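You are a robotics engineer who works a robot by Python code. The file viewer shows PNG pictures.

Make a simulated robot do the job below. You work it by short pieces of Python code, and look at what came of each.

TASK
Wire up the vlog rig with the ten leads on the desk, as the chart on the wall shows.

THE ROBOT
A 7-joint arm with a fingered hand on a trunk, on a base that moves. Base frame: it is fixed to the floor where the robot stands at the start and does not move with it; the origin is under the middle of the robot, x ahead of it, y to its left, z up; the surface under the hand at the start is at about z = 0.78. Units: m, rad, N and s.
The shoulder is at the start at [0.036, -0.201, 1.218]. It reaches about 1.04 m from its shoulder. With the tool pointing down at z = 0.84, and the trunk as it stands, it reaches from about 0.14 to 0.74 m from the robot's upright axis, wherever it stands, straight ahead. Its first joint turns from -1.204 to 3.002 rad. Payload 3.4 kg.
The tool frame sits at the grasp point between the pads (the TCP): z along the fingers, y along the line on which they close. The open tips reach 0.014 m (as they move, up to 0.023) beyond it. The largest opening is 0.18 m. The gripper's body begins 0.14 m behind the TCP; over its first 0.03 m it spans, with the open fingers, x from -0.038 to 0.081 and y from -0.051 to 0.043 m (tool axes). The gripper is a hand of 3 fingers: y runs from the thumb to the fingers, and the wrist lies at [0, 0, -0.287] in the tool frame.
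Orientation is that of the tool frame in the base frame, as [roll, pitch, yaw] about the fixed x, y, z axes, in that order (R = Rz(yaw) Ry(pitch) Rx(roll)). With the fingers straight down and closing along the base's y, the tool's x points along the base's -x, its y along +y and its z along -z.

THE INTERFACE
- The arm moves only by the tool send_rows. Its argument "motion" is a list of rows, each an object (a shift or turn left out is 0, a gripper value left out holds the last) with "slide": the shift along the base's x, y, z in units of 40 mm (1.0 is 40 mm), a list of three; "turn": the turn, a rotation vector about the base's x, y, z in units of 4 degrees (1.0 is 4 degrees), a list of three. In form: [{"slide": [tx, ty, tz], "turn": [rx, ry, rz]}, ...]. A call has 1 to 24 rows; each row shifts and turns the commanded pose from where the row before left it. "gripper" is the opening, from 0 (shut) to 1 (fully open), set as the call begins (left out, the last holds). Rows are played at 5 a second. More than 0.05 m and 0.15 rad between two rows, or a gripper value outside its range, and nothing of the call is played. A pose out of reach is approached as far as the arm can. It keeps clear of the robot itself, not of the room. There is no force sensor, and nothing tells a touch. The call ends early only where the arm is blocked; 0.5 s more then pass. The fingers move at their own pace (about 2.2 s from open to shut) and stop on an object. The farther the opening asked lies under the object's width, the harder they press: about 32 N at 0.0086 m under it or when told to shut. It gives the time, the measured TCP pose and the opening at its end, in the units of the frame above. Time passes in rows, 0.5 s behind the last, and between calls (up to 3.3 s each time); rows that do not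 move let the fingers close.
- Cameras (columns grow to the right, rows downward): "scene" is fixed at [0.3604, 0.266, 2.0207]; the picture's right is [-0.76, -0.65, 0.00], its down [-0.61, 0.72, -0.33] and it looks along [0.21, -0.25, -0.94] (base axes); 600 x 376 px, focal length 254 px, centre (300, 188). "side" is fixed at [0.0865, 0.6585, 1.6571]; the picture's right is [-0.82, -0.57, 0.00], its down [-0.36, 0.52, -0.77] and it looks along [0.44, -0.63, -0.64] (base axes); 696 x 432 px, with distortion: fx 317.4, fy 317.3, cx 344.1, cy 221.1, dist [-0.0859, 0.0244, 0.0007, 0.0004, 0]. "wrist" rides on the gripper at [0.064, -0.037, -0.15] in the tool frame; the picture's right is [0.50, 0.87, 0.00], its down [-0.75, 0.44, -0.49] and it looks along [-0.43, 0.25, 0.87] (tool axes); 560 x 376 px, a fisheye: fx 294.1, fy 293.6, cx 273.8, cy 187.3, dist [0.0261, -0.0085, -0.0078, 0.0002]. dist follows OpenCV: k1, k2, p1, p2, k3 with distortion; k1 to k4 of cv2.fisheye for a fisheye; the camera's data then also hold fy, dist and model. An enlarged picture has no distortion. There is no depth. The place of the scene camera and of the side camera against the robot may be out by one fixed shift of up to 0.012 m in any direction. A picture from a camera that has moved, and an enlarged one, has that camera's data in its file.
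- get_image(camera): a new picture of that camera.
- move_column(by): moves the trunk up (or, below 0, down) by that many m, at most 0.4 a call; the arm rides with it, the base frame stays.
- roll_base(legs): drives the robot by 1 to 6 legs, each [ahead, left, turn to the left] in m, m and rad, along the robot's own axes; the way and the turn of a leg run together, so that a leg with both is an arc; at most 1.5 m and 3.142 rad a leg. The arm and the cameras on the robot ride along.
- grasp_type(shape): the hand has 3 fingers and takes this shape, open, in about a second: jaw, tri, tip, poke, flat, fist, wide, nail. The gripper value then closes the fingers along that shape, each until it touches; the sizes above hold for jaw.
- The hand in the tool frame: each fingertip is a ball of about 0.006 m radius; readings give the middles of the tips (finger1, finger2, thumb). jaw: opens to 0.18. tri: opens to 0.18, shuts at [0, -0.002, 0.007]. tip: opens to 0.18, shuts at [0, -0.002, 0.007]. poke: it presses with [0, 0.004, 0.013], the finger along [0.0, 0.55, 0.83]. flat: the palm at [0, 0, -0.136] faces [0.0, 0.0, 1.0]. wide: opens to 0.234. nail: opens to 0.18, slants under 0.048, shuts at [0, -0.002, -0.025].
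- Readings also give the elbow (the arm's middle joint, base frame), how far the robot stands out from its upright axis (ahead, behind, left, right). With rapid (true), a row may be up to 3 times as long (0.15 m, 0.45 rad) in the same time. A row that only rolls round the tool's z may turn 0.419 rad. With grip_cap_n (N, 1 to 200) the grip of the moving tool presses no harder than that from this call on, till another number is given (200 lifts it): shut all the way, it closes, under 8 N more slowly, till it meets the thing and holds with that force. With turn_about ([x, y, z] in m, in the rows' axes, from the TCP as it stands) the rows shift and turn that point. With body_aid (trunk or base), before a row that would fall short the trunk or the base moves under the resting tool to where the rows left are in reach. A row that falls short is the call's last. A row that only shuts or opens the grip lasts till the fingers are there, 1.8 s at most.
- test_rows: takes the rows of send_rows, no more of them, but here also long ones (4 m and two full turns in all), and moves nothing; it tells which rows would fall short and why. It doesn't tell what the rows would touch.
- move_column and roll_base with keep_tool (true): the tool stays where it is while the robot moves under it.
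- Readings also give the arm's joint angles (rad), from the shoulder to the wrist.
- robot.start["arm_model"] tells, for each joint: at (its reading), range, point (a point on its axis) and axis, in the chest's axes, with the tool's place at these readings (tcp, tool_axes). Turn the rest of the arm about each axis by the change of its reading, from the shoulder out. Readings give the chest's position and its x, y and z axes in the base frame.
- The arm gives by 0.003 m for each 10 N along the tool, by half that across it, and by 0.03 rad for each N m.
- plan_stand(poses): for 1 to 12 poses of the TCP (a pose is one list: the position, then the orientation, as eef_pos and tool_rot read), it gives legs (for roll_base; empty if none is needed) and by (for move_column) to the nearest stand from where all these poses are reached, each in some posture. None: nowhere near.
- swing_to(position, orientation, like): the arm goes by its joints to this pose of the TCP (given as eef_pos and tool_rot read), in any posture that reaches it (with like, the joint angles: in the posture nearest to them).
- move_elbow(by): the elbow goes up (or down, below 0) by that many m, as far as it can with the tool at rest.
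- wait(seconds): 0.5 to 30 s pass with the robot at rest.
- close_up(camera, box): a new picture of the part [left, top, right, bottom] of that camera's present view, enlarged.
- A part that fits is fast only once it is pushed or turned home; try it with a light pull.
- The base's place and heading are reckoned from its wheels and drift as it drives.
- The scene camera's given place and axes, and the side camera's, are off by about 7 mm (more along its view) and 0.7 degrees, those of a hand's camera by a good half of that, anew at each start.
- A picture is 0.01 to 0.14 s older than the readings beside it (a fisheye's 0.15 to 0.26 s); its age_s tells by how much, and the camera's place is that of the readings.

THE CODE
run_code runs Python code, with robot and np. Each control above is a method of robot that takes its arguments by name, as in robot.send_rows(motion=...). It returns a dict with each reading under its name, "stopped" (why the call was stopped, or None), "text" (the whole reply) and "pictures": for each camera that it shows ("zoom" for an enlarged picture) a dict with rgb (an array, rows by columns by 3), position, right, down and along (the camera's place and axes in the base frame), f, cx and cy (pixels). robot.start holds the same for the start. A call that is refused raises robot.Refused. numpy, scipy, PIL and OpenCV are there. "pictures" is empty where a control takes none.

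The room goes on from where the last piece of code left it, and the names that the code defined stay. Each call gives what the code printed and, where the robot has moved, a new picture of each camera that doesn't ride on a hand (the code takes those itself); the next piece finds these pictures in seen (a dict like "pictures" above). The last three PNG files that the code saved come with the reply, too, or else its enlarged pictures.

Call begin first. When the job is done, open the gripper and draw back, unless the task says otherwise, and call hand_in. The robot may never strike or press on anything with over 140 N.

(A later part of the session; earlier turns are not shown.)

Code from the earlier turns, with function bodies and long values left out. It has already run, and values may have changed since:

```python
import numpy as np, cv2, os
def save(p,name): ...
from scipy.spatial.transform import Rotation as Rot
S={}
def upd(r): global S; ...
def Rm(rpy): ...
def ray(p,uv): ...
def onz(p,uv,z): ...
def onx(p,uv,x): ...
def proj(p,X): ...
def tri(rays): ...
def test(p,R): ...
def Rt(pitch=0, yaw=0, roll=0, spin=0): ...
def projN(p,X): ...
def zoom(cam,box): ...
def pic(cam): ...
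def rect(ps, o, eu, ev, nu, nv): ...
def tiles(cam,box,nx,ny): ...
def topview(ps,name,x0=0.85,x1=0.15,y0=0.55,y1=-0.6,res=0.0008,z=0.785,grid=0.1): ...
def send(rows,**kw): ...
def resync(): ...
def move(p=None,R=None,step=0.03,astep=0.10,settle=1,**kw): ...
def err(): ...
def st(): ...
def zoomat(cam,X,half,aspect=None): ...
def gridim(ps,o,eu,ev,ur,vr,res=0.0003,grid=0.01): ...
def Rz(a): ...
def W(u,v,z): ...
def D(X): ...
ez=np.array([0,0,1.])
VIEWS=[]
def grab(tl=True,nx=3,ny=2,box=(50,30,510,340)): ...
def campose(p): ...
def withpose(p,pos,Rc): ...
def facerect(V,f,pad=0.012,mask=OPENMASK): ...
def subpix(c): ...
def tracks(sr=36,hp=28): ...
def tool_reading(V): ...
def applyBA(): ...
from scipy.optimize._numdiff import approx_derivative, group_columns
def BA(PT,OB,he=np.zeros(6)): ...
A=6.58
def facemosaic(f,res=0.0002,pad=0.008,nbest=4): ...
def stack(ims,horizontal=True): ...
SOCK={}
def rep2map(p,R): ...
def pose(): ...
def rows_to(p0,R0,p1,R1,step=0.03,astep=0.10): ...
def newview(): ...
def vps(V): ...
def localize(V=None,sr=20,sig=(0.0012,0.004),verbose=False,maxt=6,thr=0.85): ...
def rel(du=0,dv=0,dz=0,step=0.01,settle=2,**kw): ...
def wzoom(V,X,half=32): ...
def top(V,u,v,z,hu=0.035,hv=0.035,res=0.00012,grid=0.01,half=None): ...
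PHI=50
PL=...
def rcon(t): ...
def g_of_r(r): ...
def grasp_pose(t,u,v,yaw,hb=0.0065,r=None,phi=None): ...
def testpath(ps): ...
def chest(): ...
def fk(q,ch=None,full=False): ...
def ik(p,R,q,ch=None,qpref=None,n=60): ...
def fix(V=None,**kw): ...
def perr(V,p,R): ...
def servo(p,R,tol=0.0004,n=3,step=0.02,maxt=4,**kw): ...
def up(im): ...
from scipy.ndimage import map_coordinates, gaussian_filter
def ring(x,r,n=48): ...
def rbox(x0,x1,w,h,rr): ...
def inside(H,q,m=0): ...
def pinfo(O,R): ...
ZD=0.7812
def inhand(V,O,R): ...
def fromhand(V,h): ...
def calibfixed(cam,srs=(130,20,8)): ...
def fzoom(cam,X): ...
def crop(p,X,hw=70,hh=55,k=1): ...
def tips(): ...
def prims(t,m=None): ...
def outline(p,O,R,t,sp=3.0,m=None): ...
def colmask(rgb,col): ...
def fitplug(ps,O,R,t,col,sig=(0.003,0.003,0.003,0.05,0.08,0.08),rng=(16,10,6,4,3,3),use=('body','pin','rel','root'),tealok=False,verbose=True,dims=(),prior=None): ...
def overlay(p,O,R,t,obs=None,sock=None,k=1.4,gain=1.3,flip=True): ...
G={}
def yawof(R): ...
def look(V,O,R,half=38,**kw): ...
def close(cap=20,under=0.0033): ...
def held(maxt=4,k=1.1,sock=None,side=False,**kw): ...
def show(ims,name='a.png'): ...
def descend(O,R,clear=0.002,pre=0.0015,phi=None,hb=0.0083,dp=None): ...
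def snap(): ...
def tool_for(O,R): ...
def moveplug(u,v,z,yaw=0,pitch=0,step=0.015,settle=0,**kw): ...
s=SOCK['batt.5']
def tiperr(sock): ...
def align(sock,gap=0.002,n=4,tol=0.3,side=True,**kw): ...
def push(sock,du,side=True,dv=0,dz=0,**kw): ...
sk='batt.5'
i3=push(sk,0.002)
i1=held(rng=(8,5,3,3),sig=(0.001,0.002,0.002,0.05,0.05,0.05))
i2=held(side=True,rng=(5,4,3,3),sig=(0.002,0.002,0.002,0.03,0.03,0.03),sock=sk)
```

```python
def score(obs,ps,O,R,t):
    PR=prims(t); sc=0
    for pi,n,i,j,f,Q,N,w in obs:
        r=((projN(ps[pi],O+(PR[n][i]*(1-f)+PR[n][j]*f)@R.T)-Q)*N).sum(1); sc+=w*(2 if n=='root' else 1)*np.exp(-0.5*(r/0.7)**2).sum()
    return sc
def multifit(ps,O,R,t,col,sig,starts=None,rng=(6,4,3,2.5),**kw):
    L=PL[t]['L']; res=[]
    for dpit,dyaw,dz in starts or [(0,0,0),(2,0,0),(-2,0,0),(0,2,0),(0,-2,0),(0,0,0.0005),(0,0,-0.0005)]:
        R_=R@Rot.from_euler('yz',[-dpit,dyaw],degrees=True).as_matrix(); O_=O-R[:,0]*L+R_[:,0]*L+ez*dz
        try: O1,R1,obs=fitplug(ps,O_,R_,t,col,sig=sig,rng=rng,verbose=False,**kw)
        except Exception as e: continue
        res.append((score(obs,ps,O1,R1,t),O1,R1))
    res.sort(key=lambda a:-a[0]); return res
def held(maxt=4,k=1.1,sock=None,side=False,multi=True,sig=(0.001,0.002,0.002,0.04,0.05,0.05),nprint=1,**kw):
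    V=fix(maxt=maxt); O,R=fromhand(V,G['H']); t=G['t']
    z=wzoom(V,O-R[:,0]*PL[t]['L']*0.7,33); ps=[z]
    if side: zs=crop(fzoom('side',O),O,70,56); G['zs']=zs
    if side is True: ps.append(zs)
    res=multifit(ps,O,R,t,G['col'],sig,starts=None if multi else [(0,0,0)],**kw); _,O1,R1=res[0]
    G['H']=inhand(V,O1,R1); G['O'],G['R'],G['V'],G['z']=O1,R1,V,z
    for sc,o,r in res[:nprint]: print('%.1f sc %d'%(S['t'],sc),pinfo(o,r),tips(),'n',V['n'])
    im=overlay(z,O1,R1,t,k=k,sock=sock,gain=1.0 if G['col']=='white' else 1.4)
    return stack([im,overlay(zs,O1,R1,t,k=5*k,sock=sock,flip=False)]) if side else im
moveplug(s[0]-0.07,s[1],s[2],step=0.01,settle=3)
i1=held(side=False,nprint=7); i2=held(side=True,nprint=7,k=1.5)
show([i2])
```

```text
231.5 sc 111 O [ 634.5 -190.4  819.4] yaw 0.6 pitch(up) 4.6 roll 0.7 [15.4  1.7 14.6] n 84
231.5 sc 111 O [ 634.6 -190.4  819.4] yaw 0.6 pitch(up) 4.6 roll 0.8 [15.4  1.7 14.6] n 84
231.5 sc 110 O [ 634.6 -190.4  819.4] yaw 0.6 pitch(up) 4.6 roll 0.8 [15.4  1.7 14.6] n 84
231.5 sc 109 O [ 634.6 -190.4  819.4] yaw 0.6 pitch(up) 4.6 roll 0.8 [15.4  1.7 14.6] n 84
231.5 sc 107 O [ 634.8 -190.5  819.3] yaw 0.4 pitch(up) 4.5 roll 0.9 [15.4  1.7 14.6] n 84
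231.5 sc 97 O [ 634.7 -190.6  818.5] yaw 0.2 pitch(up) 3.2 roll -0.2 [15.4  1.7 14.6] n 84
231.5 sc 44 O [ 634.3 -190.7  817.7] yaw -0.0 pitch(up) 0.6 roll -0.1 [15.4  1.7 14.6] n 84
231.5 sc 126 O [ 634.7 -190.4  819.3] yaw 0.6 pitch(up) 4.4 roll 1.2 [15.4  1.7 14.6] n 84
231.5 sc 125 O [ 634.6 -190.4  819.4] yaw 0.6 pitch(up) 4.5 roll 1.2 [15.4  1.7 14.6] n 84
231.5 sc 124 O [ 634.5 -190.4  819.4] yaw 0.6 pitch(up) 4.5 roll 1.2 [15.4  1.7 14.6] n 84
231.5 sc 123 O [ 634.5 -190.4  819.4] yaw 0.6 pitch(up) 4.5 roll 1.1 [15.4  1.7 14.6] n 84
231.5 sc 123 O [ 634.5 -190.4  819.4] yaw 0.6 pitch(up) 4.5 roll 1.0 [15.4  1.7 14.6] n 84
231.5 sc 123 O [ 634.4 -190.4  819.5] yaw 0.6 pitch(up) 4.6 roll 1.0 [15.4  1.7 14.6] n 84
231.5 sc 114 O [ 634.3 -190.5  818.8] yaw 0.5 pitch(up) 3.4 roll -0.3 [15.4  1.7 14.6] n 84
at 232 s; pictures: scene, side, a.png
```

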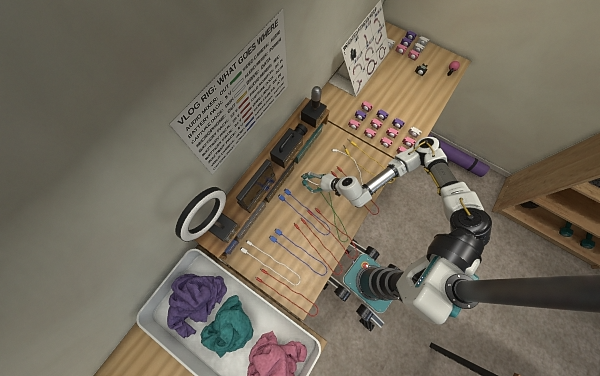

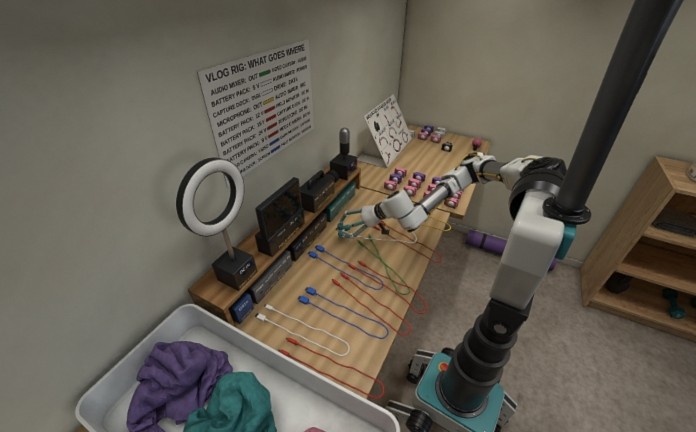

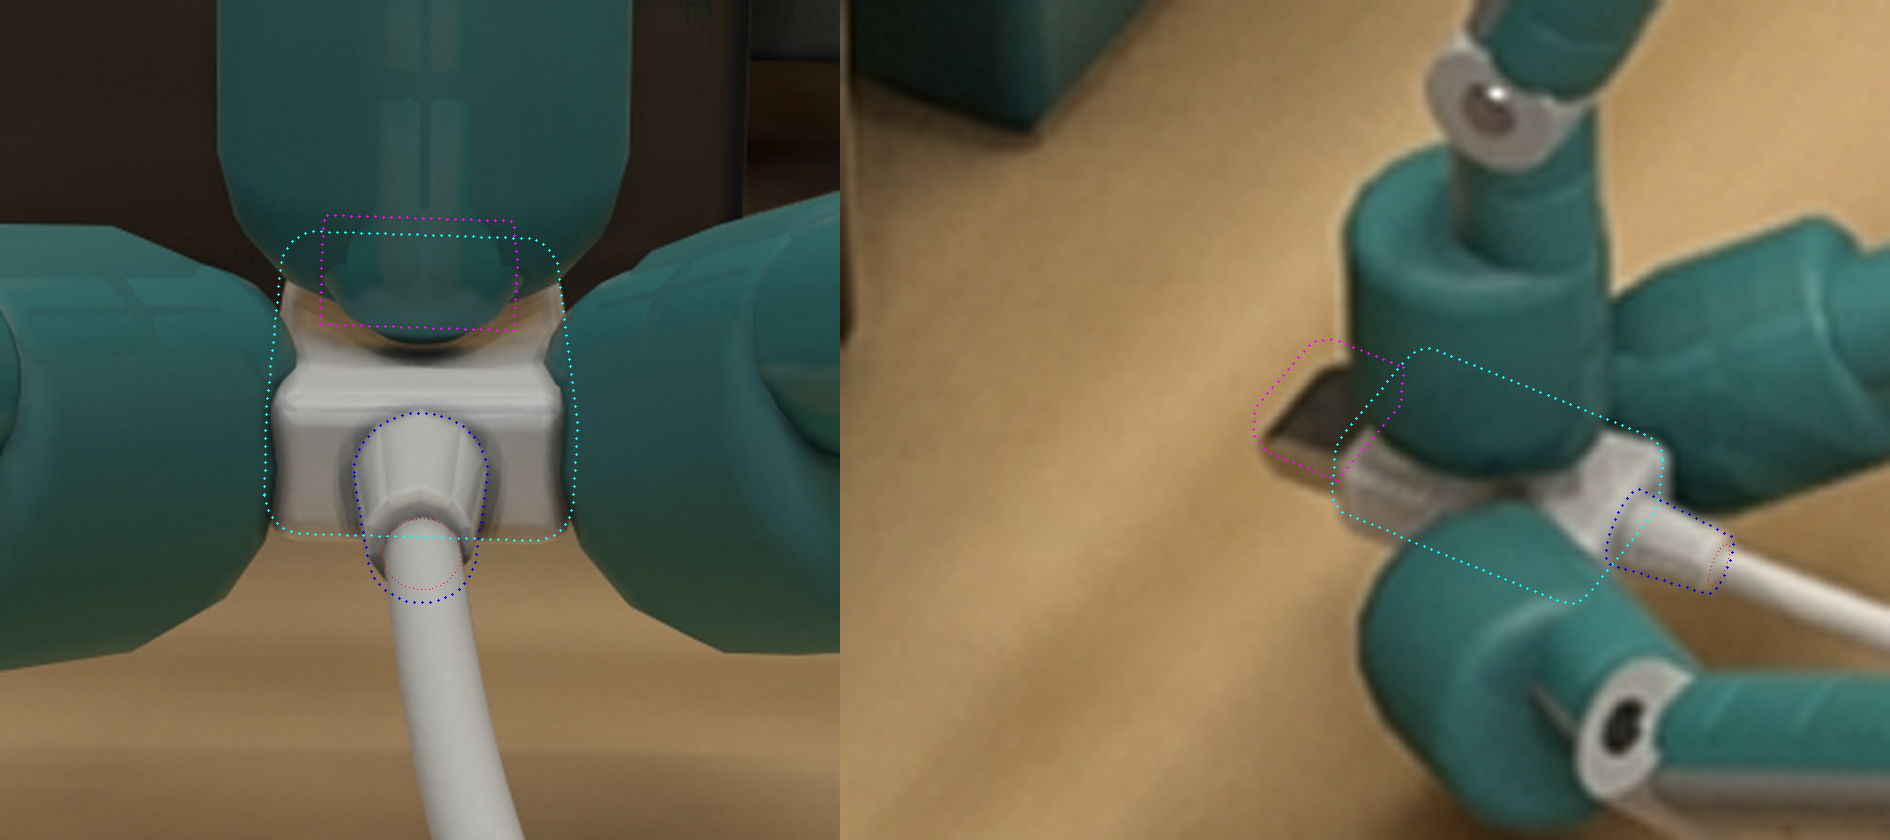

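```python
import inspect
def fitplug(ps,O,R,t,col,sig=(0.003,0.003,0.003,0.05,0.08,0.08),rng=(16,10,6,4,3,3),use=('body','pin','rel'),tealok=False,verbose=True,dims=(),prior=None):
    if isinstance(ps,dict): ps=[ps]
    O0,R0=O.copy(),R.copy(); nd=len(dims); x=np.zeros(6+nd); sg=np.array(list(sig)+[0.001]*nd,float); m0=dict(PL[t])
    if m0['kind']=='cyl': sg[3]=1e-4
    for p in ps:
        if p.get('_col')!=col:
            p['_im']=gaussian_filter(p['rgb'].astype(float),(0.7,0.7,0)); p['_cm']=colmask(p['rgb'],col).astype(float); p['_tl']=colmask(p['rgb'],'teal').astype(float)*(1-p['_cm']); p['_col']=col
    cur=lambda x:(O0+Rz(A)@x[:3],R0@Rot.from_rotvec(x[3:6]).as_matrix())
    def mm(x):
        m=dict(m0)
        for i,d in enumerate(dims): m[d]=m0[d]+x[6+i]
        return m
    for rg0 in rng:
        O,R=cur(x); obs=[]; m=mm(x)
        for pi,p in enumerate(ps):
            im,cm,tl=p['_im'],p['_cm'],p['_tl']
            dist=np.linalg.norm(O-p['position']); ppm=p['f']/dist/1000; far=ppm<3; rg=rg0 if not far else max(2.0,rg0/2)
            rear=((O-p['position'])@R[:,0])/dist>0.75 and not far
            ol=outline(p,O,R,t,m=m,sp=3.0 if not far else 1.0)
            for n in use:
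                o=ol[n]; q=o['q']; keep=np.ones(len(q),bool)
                if n=='pin': keep&=~inside(ol['body']['H'],q,3 if not far else 1.5)
                if n=='body':
                    keep&=~inside(ol['rel']['H'],q,4 if not far else 2)&~inside(ol['cord']['H'],q,3 if not far else 1)
                    if far: keep&=~inside(ol['pin']['H'],q,1.0)|(col!='white')
                if n=='rel':
                    if rg>8 or not rear: continue
                    keep&=(o['X'][:,0]>-m['L']-0.0005)
                if n=='pin' and rg0>10: continue
                s=np.arange(-rg-4,rg+4.01,0.5); pts=q[:,None,:]+s[None,:,None]*o['n'][:,None,:]; co=[pts[...,1],pts[...,0]]
                prof=np.stack([map_coordinates(im[...,c],co,order=1,mode='nearest') for c in range(3)],-1)
                cp=map_coordinates(cm,co,order=1,mode='nearest'); tp=map_coordinates(tl,co,order=1,mode='nearest')
                dg=prof[:,2:]-prof[:,:-2]; g=np.linalg.norm(dg,axis=2)
                if n=='rel': g=g*(dg.sum(2)<0)
                if n=='pin' and far and G.get('pinpol',1): g=g*((dg[...,0]*G.get('pinpol',1))>0)
                g=np.pad(g,((0,0),(1,1))); sc=g.copy(); sh=5 if not far else 3
                if n=='body': sc*=np.clip(np.roll(cp,sh,1),0.02,1)*np.clip(1-np.roll(cp,-sh,1),0.1,1)
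                sc*=np.exp(-0.5*(s/(rg*1.2))**2); sc[:,:8]=0; sc[:,-8:]=0
                j=sc.argmax(1); i=np.arange(len(q)); g0,g1,g2=g[i,j-1],g[i,j],g[i,np.minimum(j+1,len(s)-1)]
                off=s[j]+0.5*np.clip(0.5*(g0-g2)/np.minimum(g0-2*g1+g2,-1e-6),-1,1)
                keep&=(sc[i,j]>(3 if n=='body' else 2.0))&(q[:,0]>5)&(q[:,1]>5)&(q[:,0]<im.shape[1]-6)&(q[:,1]<im.shape[0]-6)&(g1>=g0)&(g1>=g2)
                if n=='body': keep&=cp[i,np.maximum(j-sh-1,0)]>0.5
                keep&=tp[i,np.maximum(j-sh,0)]<0.5
                if not tealok: keep&=tp[i,np.minimum(j+sh+1,len(s)-1)]<0.5
                if keep.sum(): obs.append((pi,n,o['i'][keep],o['j'][keep],o['f'][keep],(q+off[:,None]*o['n'])[keep],o['n'][keep],dict(body=1,pin=1,rel=0.5)[n]*(4 if far else 1)))
        def rf(x):
            O,R=cur(x); P_=prims(t,mm(x)) if nd else PR
            return np.concatenate([((projN(ps[pi],O+(P_[n][i]*(1-f)+P_[n][j]*f)@R.T)-Q)*N).sum(1) for pi,n,i,j,f,Q,N,_ in obs]+[x/sg])
        PR=prims(t); w0=np.concatenate([np.full(len(o[2]),o[7]) for o in obs]); k=6+nd
        for it in range(5):
            r=rf(x); J=approx_derivative(rf,x,method='2-point',abs_step=1e-7); c=max(1.3,rg0/2)
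            w=np.concatenate([w0*0.3/(1+(r[:-k]/c)**2)**2,np.ones(k)]); H=(J*w[:,None]).T@J; x=x-np.linalg.solve(H,(J*w[:,None]).T@r)
    O,R=cur(x); inl=np.abs(r[:-k])<1.2; i0=0; cnt=[]
    for o in obs: cnt.append('%d%s:%d/%d'%(o[0],o[1],inl[i0:i0+len(o[2])].sum(),len(o[2]))); i0+=len(o[2])
    if verbose: print(' fit',' '.join(cnt),'sd',(np.sqrt(np.diag(np.linalg.inv(H)))[:6]*[1e3,1e3,1e3,57,57,57]).round(2))
    if nd: print(' dims',{d:round(float(mm(x)[d])*1000,2) for d in dims})
    return O,R,(mm(x) if nd else obs)
def multifit(ps,O,R,t,col,sig,starts=None,rng=(7,5,4,3,3),**kw):
    L=PL[t]['L']; res=[]
    for dpit,dyaw,dz in starts or [(0,0,0),(3,0,0),(-3,0,0),(-6,0,0),(6,0,0),(0,2.5,0),(0,-2.5,0),(0,0,0.0007),(0,0,-0.0007)]:
        R_=R@Rot.from_euler('yz',[-dpit,dyaw],degrees=True).as_matrix(); O_=O-R[:,0]*L+R_[:,0]*L+ez*dz
        try: O1,R1,obs=fitplug(ps,O_,R_,t,col,sig=sig,rng=rng,verbose=False,**kw)
        except Exception as e: continue
        res.append((score(obs,ps,O1,R1,t),O1,R1))
    res.sort(key=lambda a:-a[0]); return res
i2=held(side=True,nprint=9,k=1.5)
show([i2])
```

```text
231.5 sc 150 O [ 633.9 -190.4  817.2] yaw 0.5 pitch(up) -1.0 roll 4.4 [15.4  1.7 14.6] n 84
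231.5 sc 146 O [ 633.8 -190.4  817.2] yaw 0.5 pitch(up) -0.7 roll 4.3 [15.4  1.7 14.6] n 84
231.5 sc 143 O [ 633.1 -189.3  818.4] yaw 2.4 pitch(up) 0.5 roll 2.8 [15.4  1.7 14.6] n 84
231.5 sc 142 O [ 633.9 -190.4  817.1] yaw 0.5 pitch(up) -0.9 roll 4.4 [15.4  1.7 14.6] n 84
231.5 sc 142 O [ 633.9 -190.4  817.2] yaw 0.4 pitch(up) -0.8 roll 4.5 [15.4  1.7 14.6] n 84
231.5 sc 140 O [ 633.8 -190.5  817.2] yaw 0.4 pitch(up) -0.8 roll 4.0 [15.4  1.7 14.6] n 84
231.5 sc 133 O [ 633.8 -190.5  817.2] yaw 0.4 pitch(up) -0.8 roll 3.6 [15.4  1.7 14.6] n 84
231.5 sc 79 O [ 633.5 -190.1  821.6] yaw 1.1 pitch(up) 9.0 roll -0.3 [15.4  1.7 14.6] n 84
231.5 sc 75 O [ 631.5 -190.1  821.3] yaw 1.3 pitch(up) 6.3 roll 1.5 [15.4  1.7 14.6] n 84
at 232 s; pictures: a.png
```

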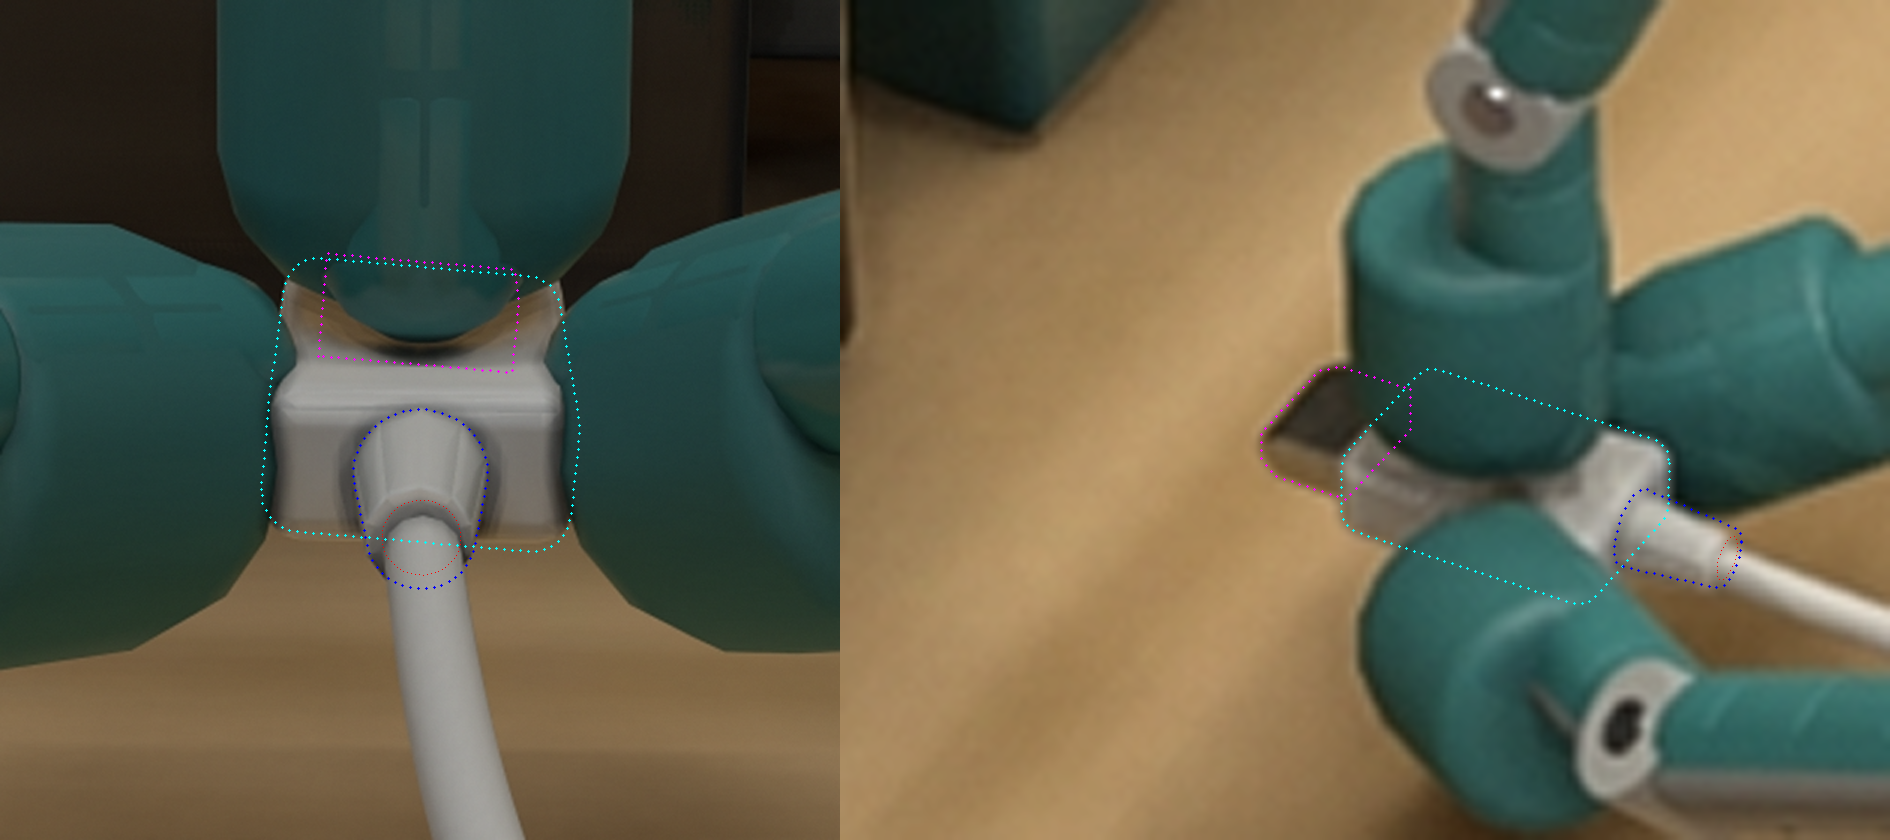

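```python
t2='hdmi'
ps=[]
O=W(0.684,-0.083,ZD+0.0055); R=Rz(A-5)
for k in (3,4,5,6,12):
    Vk=VIEWS[k]
    for p in Vk['T']:
        q=withpose(p,Vk['pos'],Vk['Rc']); u,v=projN(q,O-R[:,0]*0.013)[0]
        if 50<u<510 and 50<v<510: ps.append(crop(q,O-R[:,0]*0.013,min(90,int(min(u,560-u))),min(90,int(min(v,560-v))))); print(k,u,v); break
zs=crop(fzoom('side',O),O,70,56)
show([overlay(p,O,R,t2,k=3) for p in ps[:3]]+[overlay(zs,O,R,t2,k=4,flip=False)])
show([cv2.resize(G['zs']['rgb'],None,fx=8,fy=8,interpolation=cv2.INTER_CUBIC),up(G['z']['rgb'])],'b.png')
```

```text
3 507.1195808755633 309.6913184518486
4 266.5463924587186 331.8410629576322
5 501.03056844218116 365.81579729918667
12 320.4800717735142 390.35513032438917
at 232 s; pictures: a.png, b.png
```

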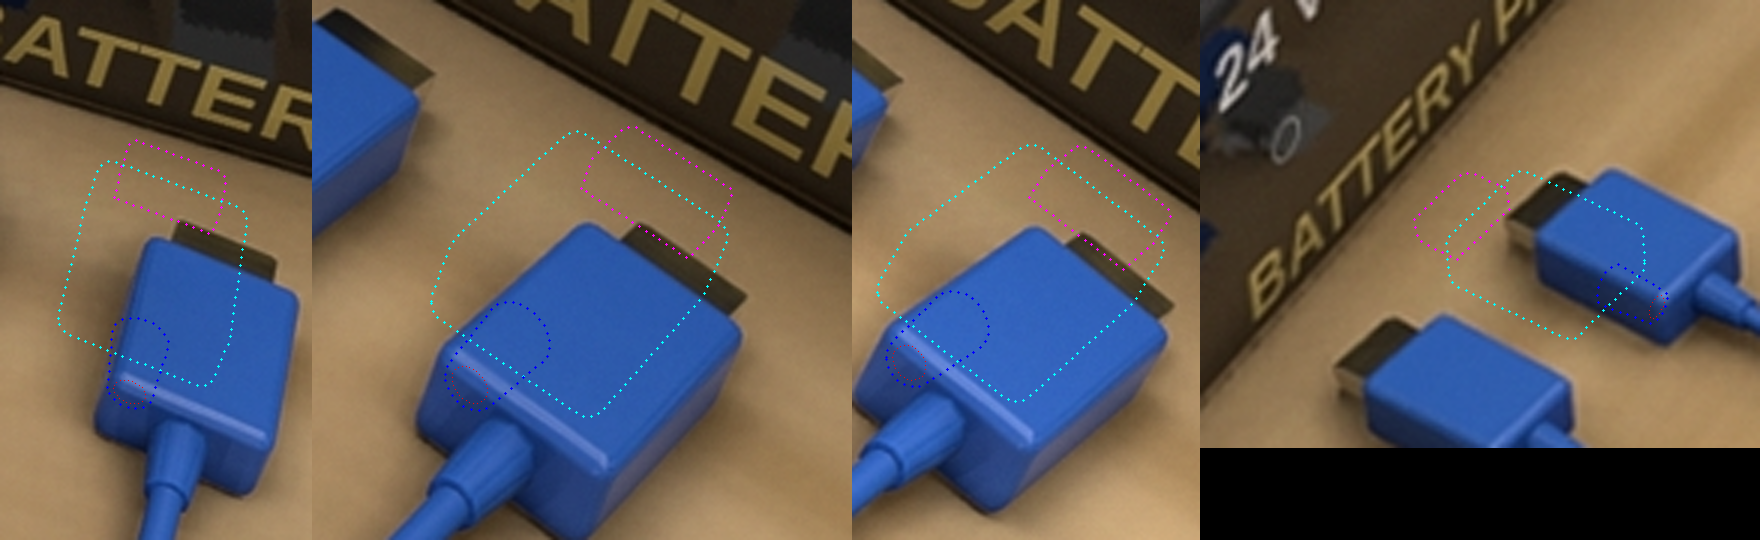

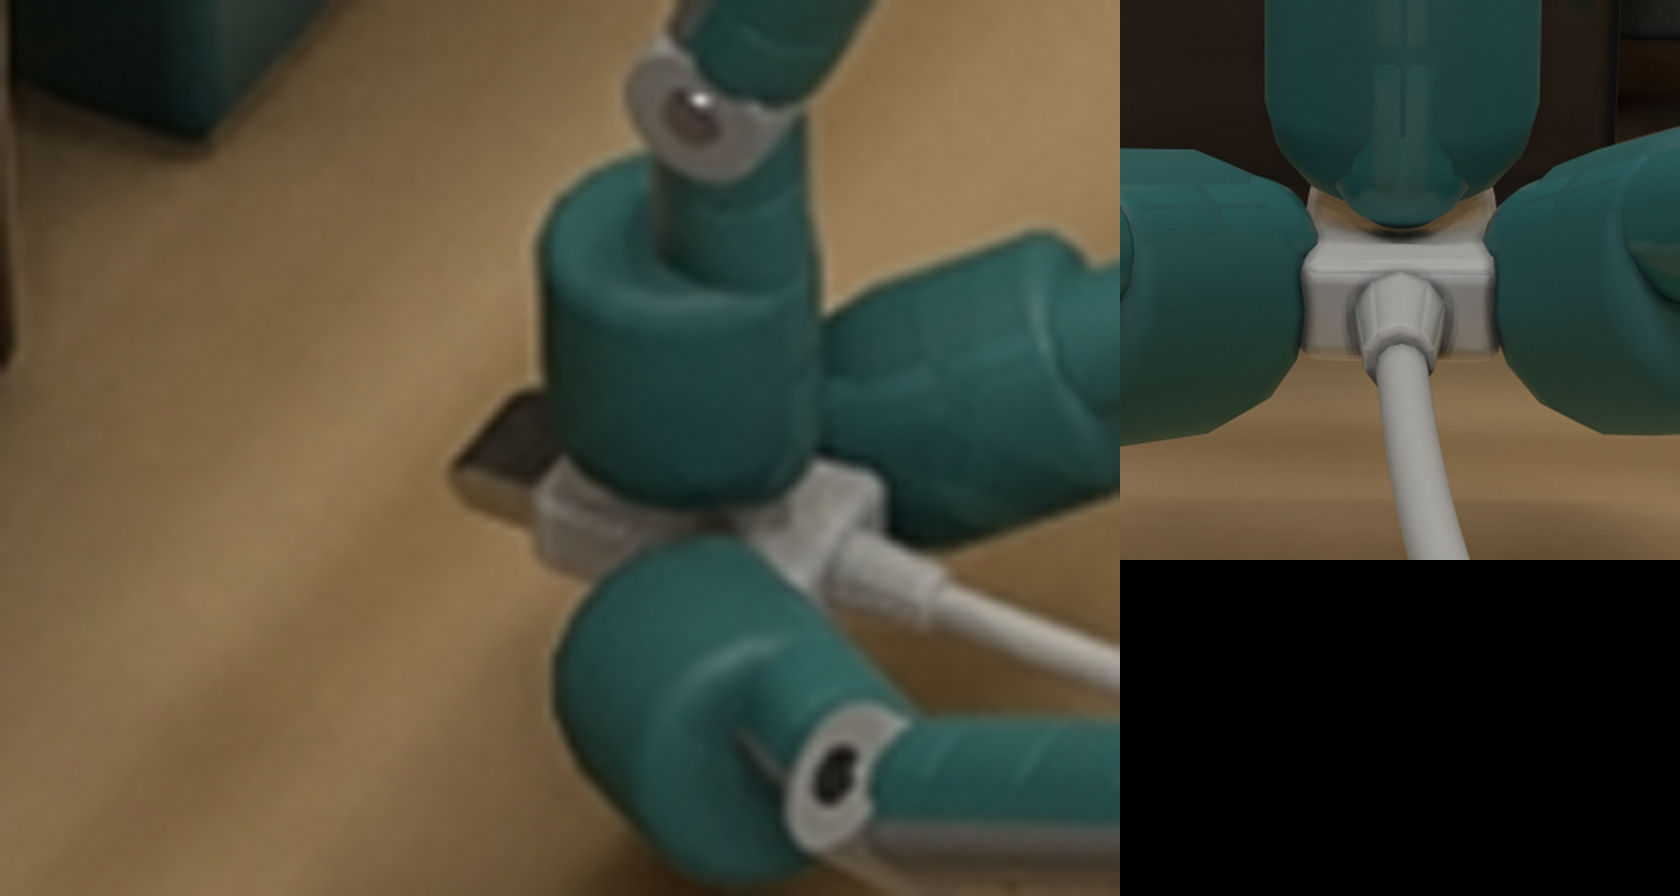

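```python
from scipy.optimize import minimize
def coarse(ps,u,v,yaw,t,col,z=None,search=0.012,dyaw=12):
    z=ZD+PL[t]['h']/2 if z is None else z; P_=prims(t); cms=[colmask(p['rgb'],col) for p in ps]
    def cost(x):
        O=W(x[0]*0.001,x[1]*0.001,z); R=Rz(A+x[2]); c=0
        for p,cm in zip(ps,cms):
            m=np.zeros(cm.shape,np.uint8)
            for n in ('body','rel'): cv2.fillConvexPoly(m,(cv2.convexHull(projN(p,O+P_[n]@R.T).astype(np.float32))[:,0]*16).astype(np.int32),1,shift=4)
            k=max(3,int(p['f']/np.linalg.norm(O-p['position'])*0.003))*2+1; d=cv2.dilate(m,np.ones((k,k),np.uint8))>0; mb=m>0
            if mb.sum()<20: c+=1; continue
            c+=-cm[mb].mean()+cm[d&~mb].mean()
        return c
    x0=np.array([u*1000,v*1000,yaw]); cand=[x0+[a,b,0] for a in np.arange(-search,search+1e-9,0.004)*1000 for b in np.arange(-search,search+1e-9,0.003)*1000]
    cs=[cost(c) for c in cand]; best=None
    for i in np.argsort(cs)[:2]:
        r=minimize(cost,cand[i],method='Nelder-Mead',options=dict(initial_simplex=[cand[i],cand[i]+[3,0,0],cand[i]+[0,2,0],cand[i]+[0,0,dyaw]],xatol=0.1,fatol=1e-3,maxfev=160))
        if best is None or r.fun<best.fun: best=r
    x=best.x; print(' coarse',x.round(1),round(best.fun/len(ps),2)); return W(x[0]*0.001,x[1]*0.001,z),Rz(A+x[2])
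ps=[]; O=W(0.670,-0.090,ZD+0.0055)
for k in (3,4,5,6,12):
    Vk=VIEWS[k]
    for p in Vk['T']:
        q=withpose(p,Vk['pos'],Vk['Rc']); u,v=projN(q,O-R[:,0]*0.013)[0]
        if 70<u<490 and 70<v<490: ps.append(crop(q,O-R[:,0]*0.013,min(100,int(min(u,560-u))),min(100,int(min(v,560-v))))); print(k,u,v); break
O,R=coarse(ps,0.670,-0.090,-5,'hdmi','blue',search=0.004)
O1,R1,m=fitplug(ps,O,R,'hdmi','blue',sig=(0.003,0.003,0.003,0.001,0.001,0.08),dims=('L','w','h','lp','rr'),rng=(10,6,4,3,3)); print(pinfo(O1,R1)); PL['hdmi'].update(m)
O2,R2,_=fitplug([zs],O1,R1,'hdmi','blue',sig=(0.003,0.003,0.00001,0.0001,0.0001,0.0001),rng=(6,4,3,3)); print(pinfo(O2,R2))
show([overlay(p,O1,R1,'hdmi',k=3) for p in ps[:2]]+[overlay(zs,O1,R1,'hdmi',k=6,flip=False)])
```

```text
4 265.7001010927679 293.97846222308544
12 310.84548583661933 360.8547117721471
 coarse [671.3 -89.7  -6.9] -0.84
 fit 0body:67/67 0pin:17/17 1body:111/111 1pin:45/45 sd [0.38 0.07 0.4  0.06 0.06 0.22]
 dims {'L': 27.32, 'w': 20.42, 'h': 12.15, 'lp': 8.76, 'rr': 1.48}
O [671.5 -89.9 786.2] yaw -7.4 pitch(up) -0.0 roll 0.0
 fit 0body:81/81 0pin:29/30 sd [0.11 0.1  0.01 0.01 0.01 0.01]
O [671.4 -90.4 786.2] yaw -7.4 pitch(up) -0.0 roll 0.0
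at 232 s; pictures: a.png
```

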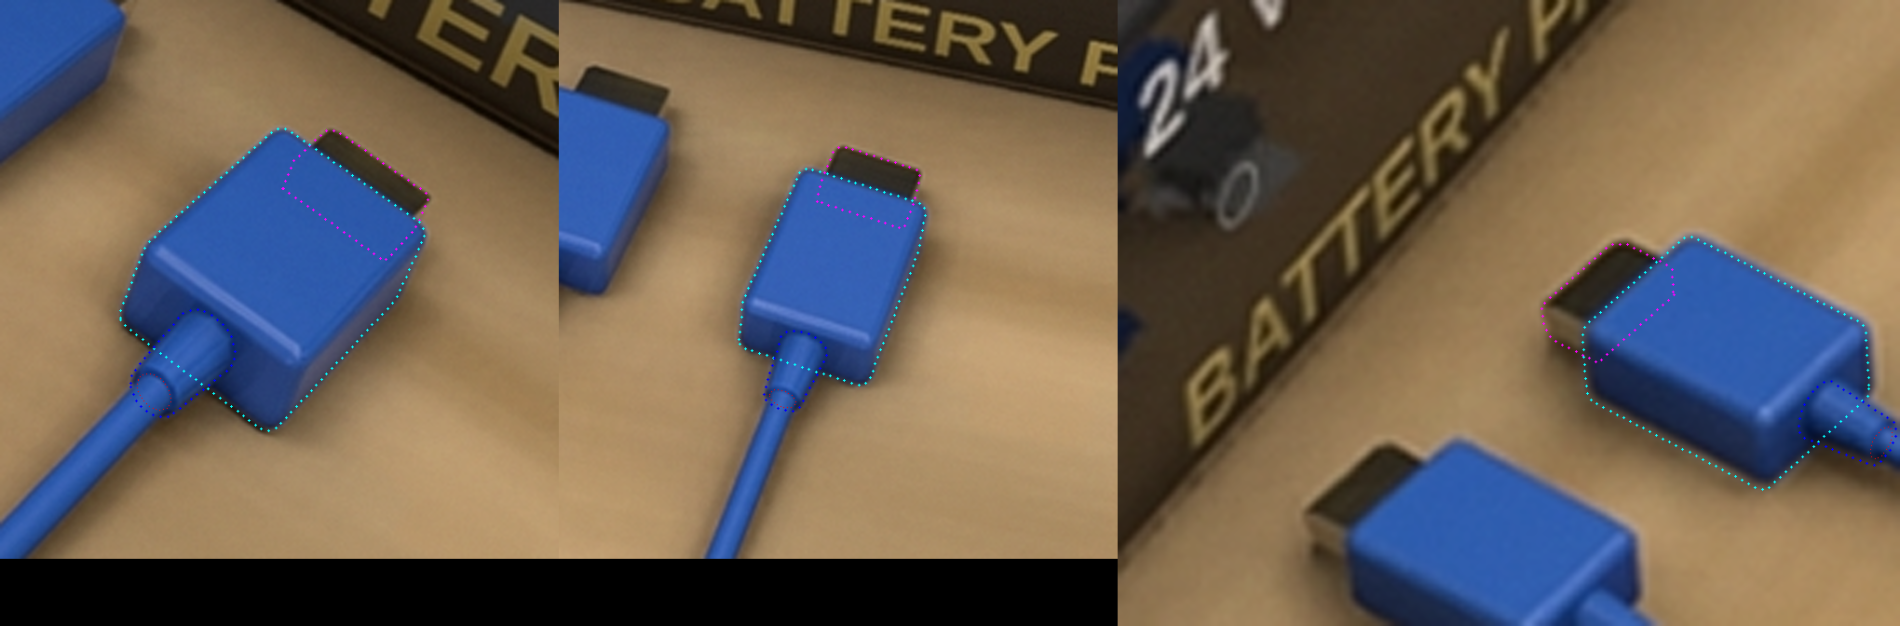

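```python
PL['hdmi'].update(rr=0.002,L=0.0275,w=0.0203,h=0.012,lp=0.009,dp=0.021)
def rollfix(z,O,R,t):
    m=PL[t]; g=gaussian_filter(z['rgb'].astype(float).mean(2),0.7); out=0
    for it in range(2):
        y1=m['w']/2-0.0022; y0=max(0.0035,y1-0.003); zz=np.arange(m['h']/2-0.003,m['h']/2+0.0012,0.00004); pr=[]
        for sgn in (1,-1):
            Y,Zz=np.meshgrid(sgn*np.linspace(y0,y1,8),zz); X=np.stack([np.full(Y.shape,-m['L']),Y,Zz],-1).reshape(-1,3)
            uv=projN(z,O+X@R.T); v=map_coordinates(g,[uv[:,1],uv[:,0]],order=1).reshape(Y.shape).mean(1); pr.append(np.gradient(gaussian_filter(v,1.5)))
        n=25; c=np.array([np.corrcoef(pr[0][n:-n],pr[1][n+k:len(zz)-n+k])[0,1] for k in range(-n,n+1)])
        k=int(np.clip(c.argmax(),1,2*n-1)); d=k-n+0.5*(c[k-1]-c[k+1])/(c[k-1]-2*c[k]+c[k+1])
        if c[k]<0.7: print('  roll weak',round(c[k],2)); break
        a=-d*0.00004/(y0+y1); R=R@Rot.from_rotvec([a,0,0]).as_matrix()
    return R
def held(maxt=4,k=1.1,sock=None,side=False,multi=True,sig=None,nprint=1,**kw):
    V=fix(maxt=maxt); O,R=fromhand(V,G['H']); t=G['t']
    sig=sig or ((0.002,0.002,0.002,0.002,0.06,0.05) if side is True else (0.0005,0.001,0.001,0.002,0.004,0.02))
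    z=wzoom(V,O-R[:,0]*PL[t]['L']*0.7,33); ps=[z]
    if side: zs=crop(fzoom('side',O),O,70,56); G['zs']=zs
    if side is True: ps.append(zs)
    if PL[t]['kind']=='box': R=rollfix(z,O,R,t)
    res=multifit(ps,O,R,t,G['col'],sig,starts=None if (multi and side is True) else ([(0,0,0),(0,2.5,0),(0,-2.5,0),(0,0,0.0007),(0,0,-0.0007)] if multi else [(0,0,0)]),**kw); _,O1,R1=res[0]
    if PL[t]['kind']=='box': R1=rollfix(z,O1,R1,t)
    G['H']=inhand(V,O1,R1); G['O'],G['R'],G['V'],G['z']=O1,R1,V,z
    for sc,o,r in [(res[0][0],O1,R1)]+res[1:nprint]: print('%.1f sc %d'%(S['t'],sc),pinfo(o,r),tips(),'n',V['n'])
    im=overlay(z,O1,R1,t,k=k,sock=sock,gain=1.0 if G['col']=='white' else 1.4)
    return stack([im,overlay(zs,O1,R1,t,k=5*k,sock=sock,flip=False)]) if side else im
i2=held(side=True,nprint=5,k=1.5)
show([i2])
```

```text
231.5 sc 149 O [ 633.8 -190.6  817.3] yaw 0.0 pitch(up) -0.6 roll -0.8 [15.4  1.7 14.6] n 84
231.5 sc 148 O [ 633.8 -190.6  817.3] yaw 0.1 pitch(up) -0.6 roll -0.6 [15.4  1.7 14.6] n 84
231.5 sc 147 O [ 633.8 -190.6  817.3] yaw 0.1 pitch(up) -0.6 roll -0.6 [15.4  1.7 14.6] n 84
231.5 sc 144 O [ 633.8 -190.6  817.3] yaw 0.0 pitch(up) -0.6 roll -0.6 [15.4  1.7 14.6] n 84
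231.5 sc 142 O [ 633.8 -190.6  817.4] yaw -0.0 pitch(up) -1.7 roll -0.6 [15.4  1.7 14.6] n 84
at 232 s; pictures: a.png
```

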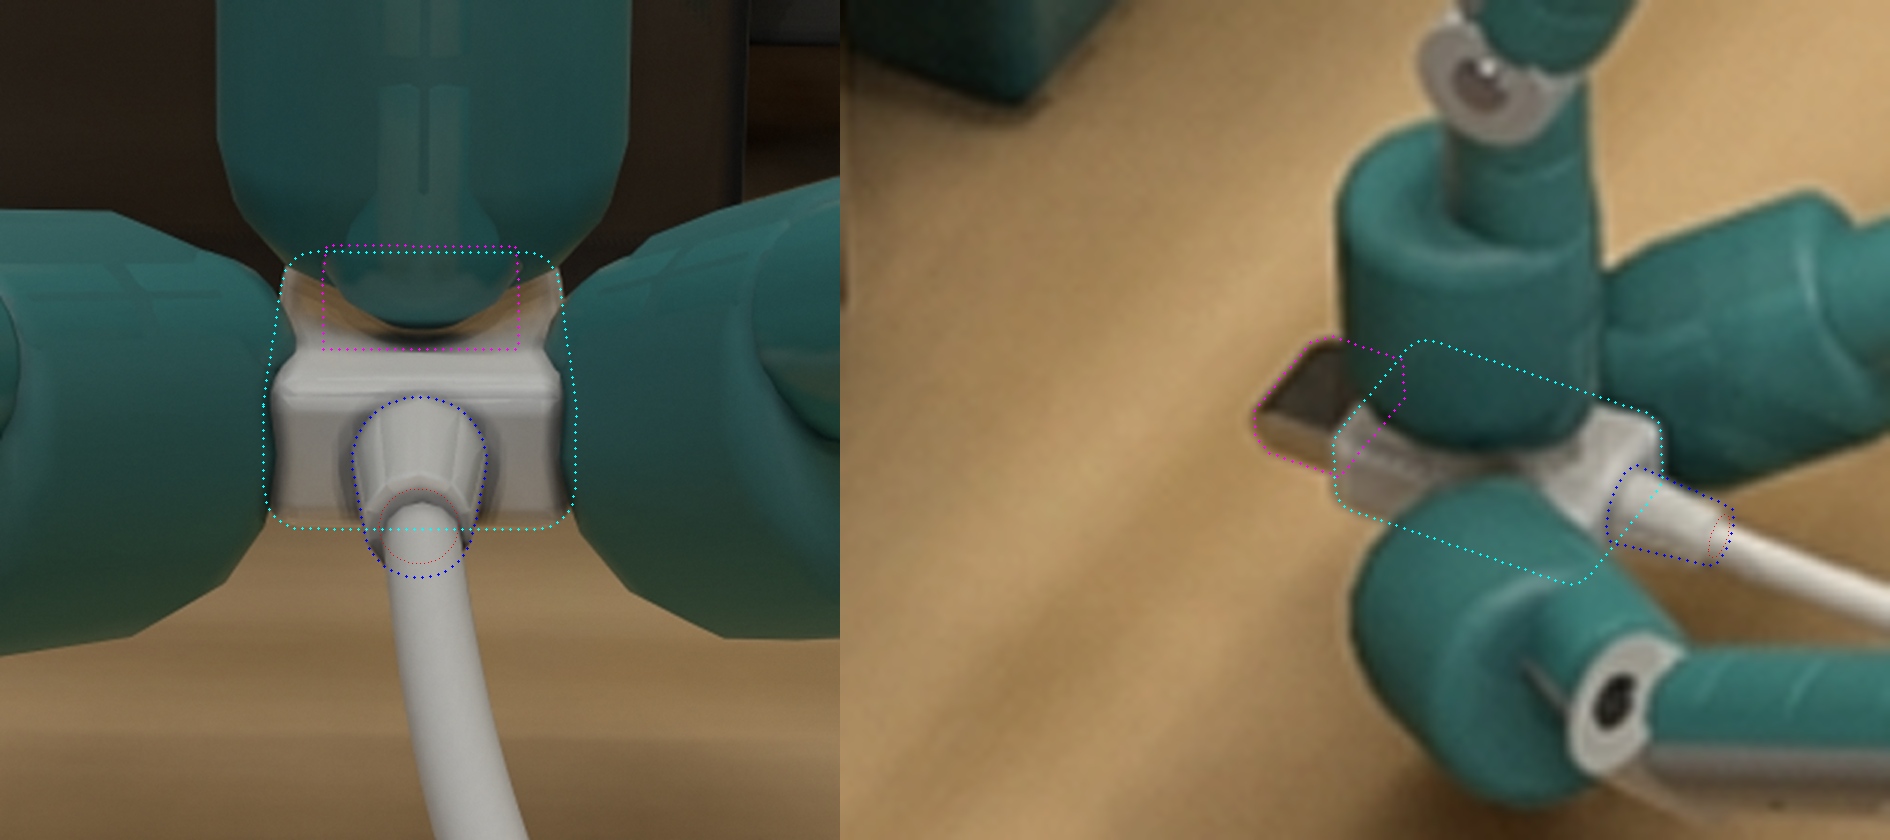

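```python
def setref():
    z=zoom('wrist',[272-33,150-33,272+33,150+33]); V=G['V']; O,R=fromhand(V,G['H']); q=withpose(z,V['pos'],V['Rc'])
    c=np.round(projN(q,O-R[:,0]*PL[G['t']]['L']+R[:,2]*0.0025)[0]).astype(int); G['ref']=(cv2.cvtColor(z['rgb'],cv2.COLOR_RGB2GRAY)[c[1]-24:c[1]+25,c[0]-40:c[0]+41].copy(),c,q['f']/np.linalg.norm(O-R[:,0]*PL[G['t']]['L']-V['pos'])/1000)
def check(sock,k=0.9,pics=True):
    V=fix(maxt=4); O,R=fromhand(V,G['H']); G['O'],G['R'],G['V']=O,R,V; t=G['t']
    z=withpose(zoom('wrist',[272-33,150-33,272+33,150+33]),V['pos'],V['Rc']); tpl,c,ppm=G['ref']; G['z']=z
    s=subpix(cv2.matchTemplate(cv2.cvtColor(z['rgb'],cv2.COLOR_RGB2GRAY),tpl,cv2.TM_CCOEFF_NORMED)); sh=((s[0]+40-c[0])/ppm,(s[1]+24-c[1])/ppm,s[2]) if s else (9,9,0)
    G['sh']=sh; Rd=Rz(-A)@R
    print('%.1f tip'%S['t'],tiperr(sock).round(2),'gap %.1f'%((SOCK[sock][0]-D(O)[0])*1000),'ypr %.1f %.1f %.1f'%(yawof(R),np.degrees(np.arcsin(Rd[2,0])),np.degrees(np.arcsin(Rd[2,1]))),'rear shift left %.2f up %.2f (%.2f)'%sh,tips(),'n',V['n'])
    if not pics: return None
    zs=crop(fzoom('side',O),O-R[:,0]*0.006,62,56); G['zs']=zs
    return stack([overlay(z,O,R,t,k=k,sock=sock,gain=1.0 if G['col']=='white' else 1.4),overlay(zs,O,R,t,k=5*k,sock=sock,flip=False)])
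def align(sock,gap=0.002,n=4,tol=0.3,dv=0,dz=0):
    s=SOCK[sock]
    for i in range(n):
        moveplug(s[0]-PL[G['t']]['lp']-gap-(0.003 if i==0 else 0),s[1]+dv,s[2]+dz,step=0.008,settle=3); im=check(sock,pics=i>0); e=tiperr(sock)-np.array([0,dv,dz])*1000
        if np.abs(e[1:]).max()<tol and i>0: break
    return im
def push(sock,du,corr=0.0,pics=True,**kw):
    e=tiperr(sock)/1000; rel(du=du,dv=-corr*e[1],dz=-corr*e[2],step=0.001,settle=2,**kw); return check(sock,pics=pics)
setref()
i1=align(sk); i2=push(sk,0.004); i3=push(sk,0.003,corr=0.7); 
show(stack([i1,i2,i3],False))
```

```text
233.8 tip [-5.01  0.24 -1.76] gap 14.0 ypr 0.1 0.1 -0.1 rear shift left -0.01 up 0.03 (0.99) [15.4  1.7 14.6] n 67
234.7 tip [-1.73 -0.51  0.42] gap 10.7 ypr 0.1 0.1 -0.1 rear shift left -0.02 up 0.03 (0.99) [15.4  1.7 14.6] n 69
235.6 tip [-1.58 -0.54 -0.77] gap 10.6 ypr 0.0 -0.2 0.3 rear shift left -0.11 up 0.19 (0.98) [14.6  1.7 14.6] n 72
236.5 tip [-2.04  0.35  0.64] gap 11.0 ypr 0.1 0.0 0.0 rear shift left -0.14 up 0.37 (0.97) [14.6  1.7 14.6] n 71
237.8 tip [0.7  0.88 1.03] gap 8.3 ypr 0.1 -0.0 0.0 rear shift left -0.07 up 0.05 (0.99) [14.7  1.7 14.6] n 72
239.1 tip [2.54 0.19 0.63] gap 6.4 ypr 0.0 -0.0 0.0 rear shift left -0.47 up -0.47 (0.99) [14.7  1.7 14.6] n 66
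at 239 s; pictures: scene, side, a.png
```

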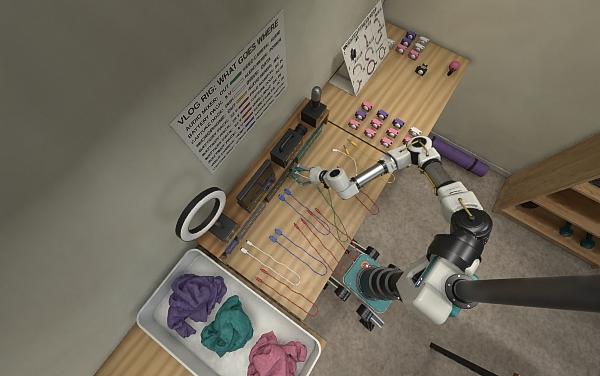

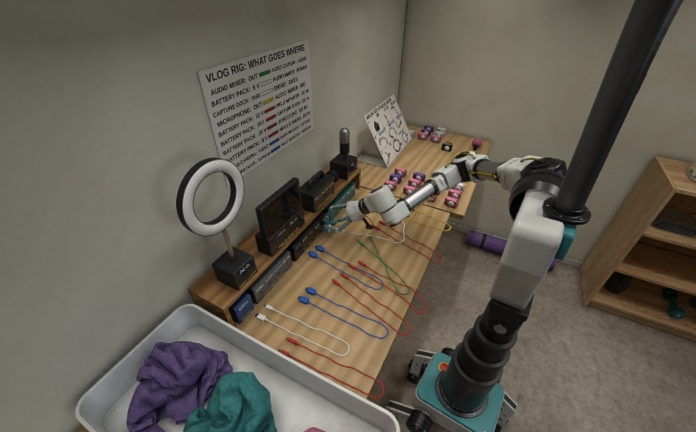

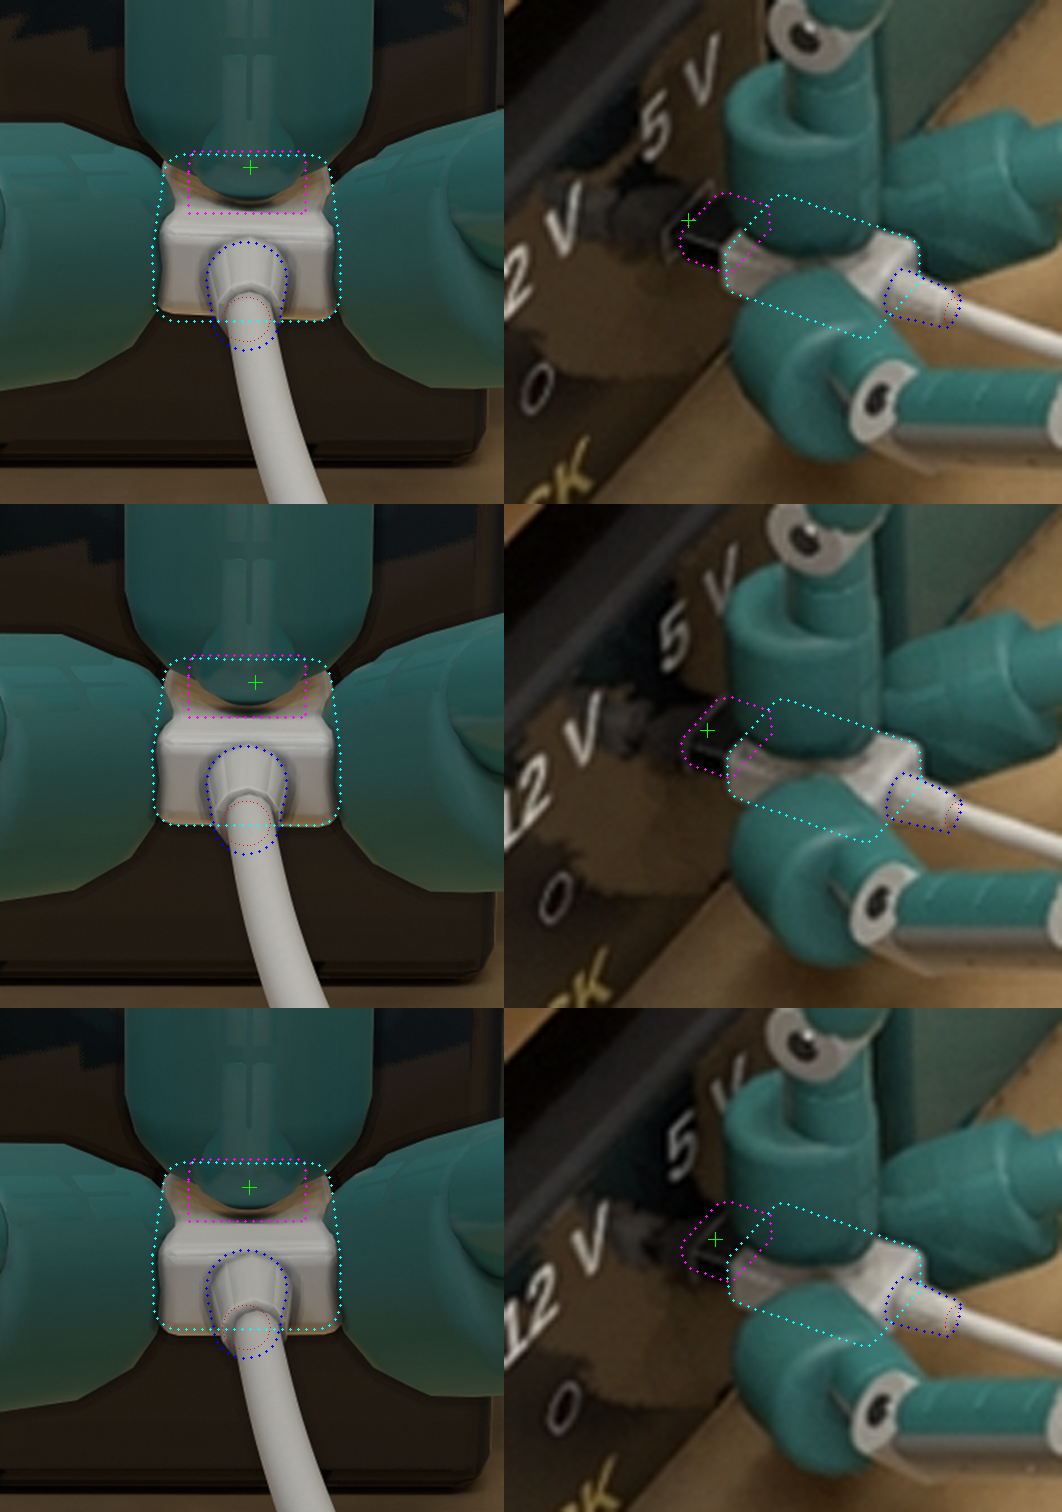

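```python
i1=push(sk,0.003,corr=0.5); i2=push(sk,0.003,corr=0.3); i3=push(sk,0.002); 
show(stack([i1,i2,i3],False))
```

```text
240.4 tip [ 6.65 -0.45  0.16] gap 2.3 ypr 0.0 0.0 -0.0 rear shift left -1.82 up -1.22 (0.97) [13.   1.7 14.1] n 64
241.8 tip [ 9.76 -0.45  0.51] gap -0.8 ypr 0.0 0.0 -0.1 rear shift left -1.77 up -2.39 (0.97) [13.5  0.4 14.1] n 59
242.9 tip [10.78 -0.09 -0.05] gap -1.8 ypr 0.0 0.0 -0.0 rear shift left -0.93 up -3.76 (0.97) [13.5  1.6 14.1] n 55
at 243 s; pictures: scene, side, a.png
```

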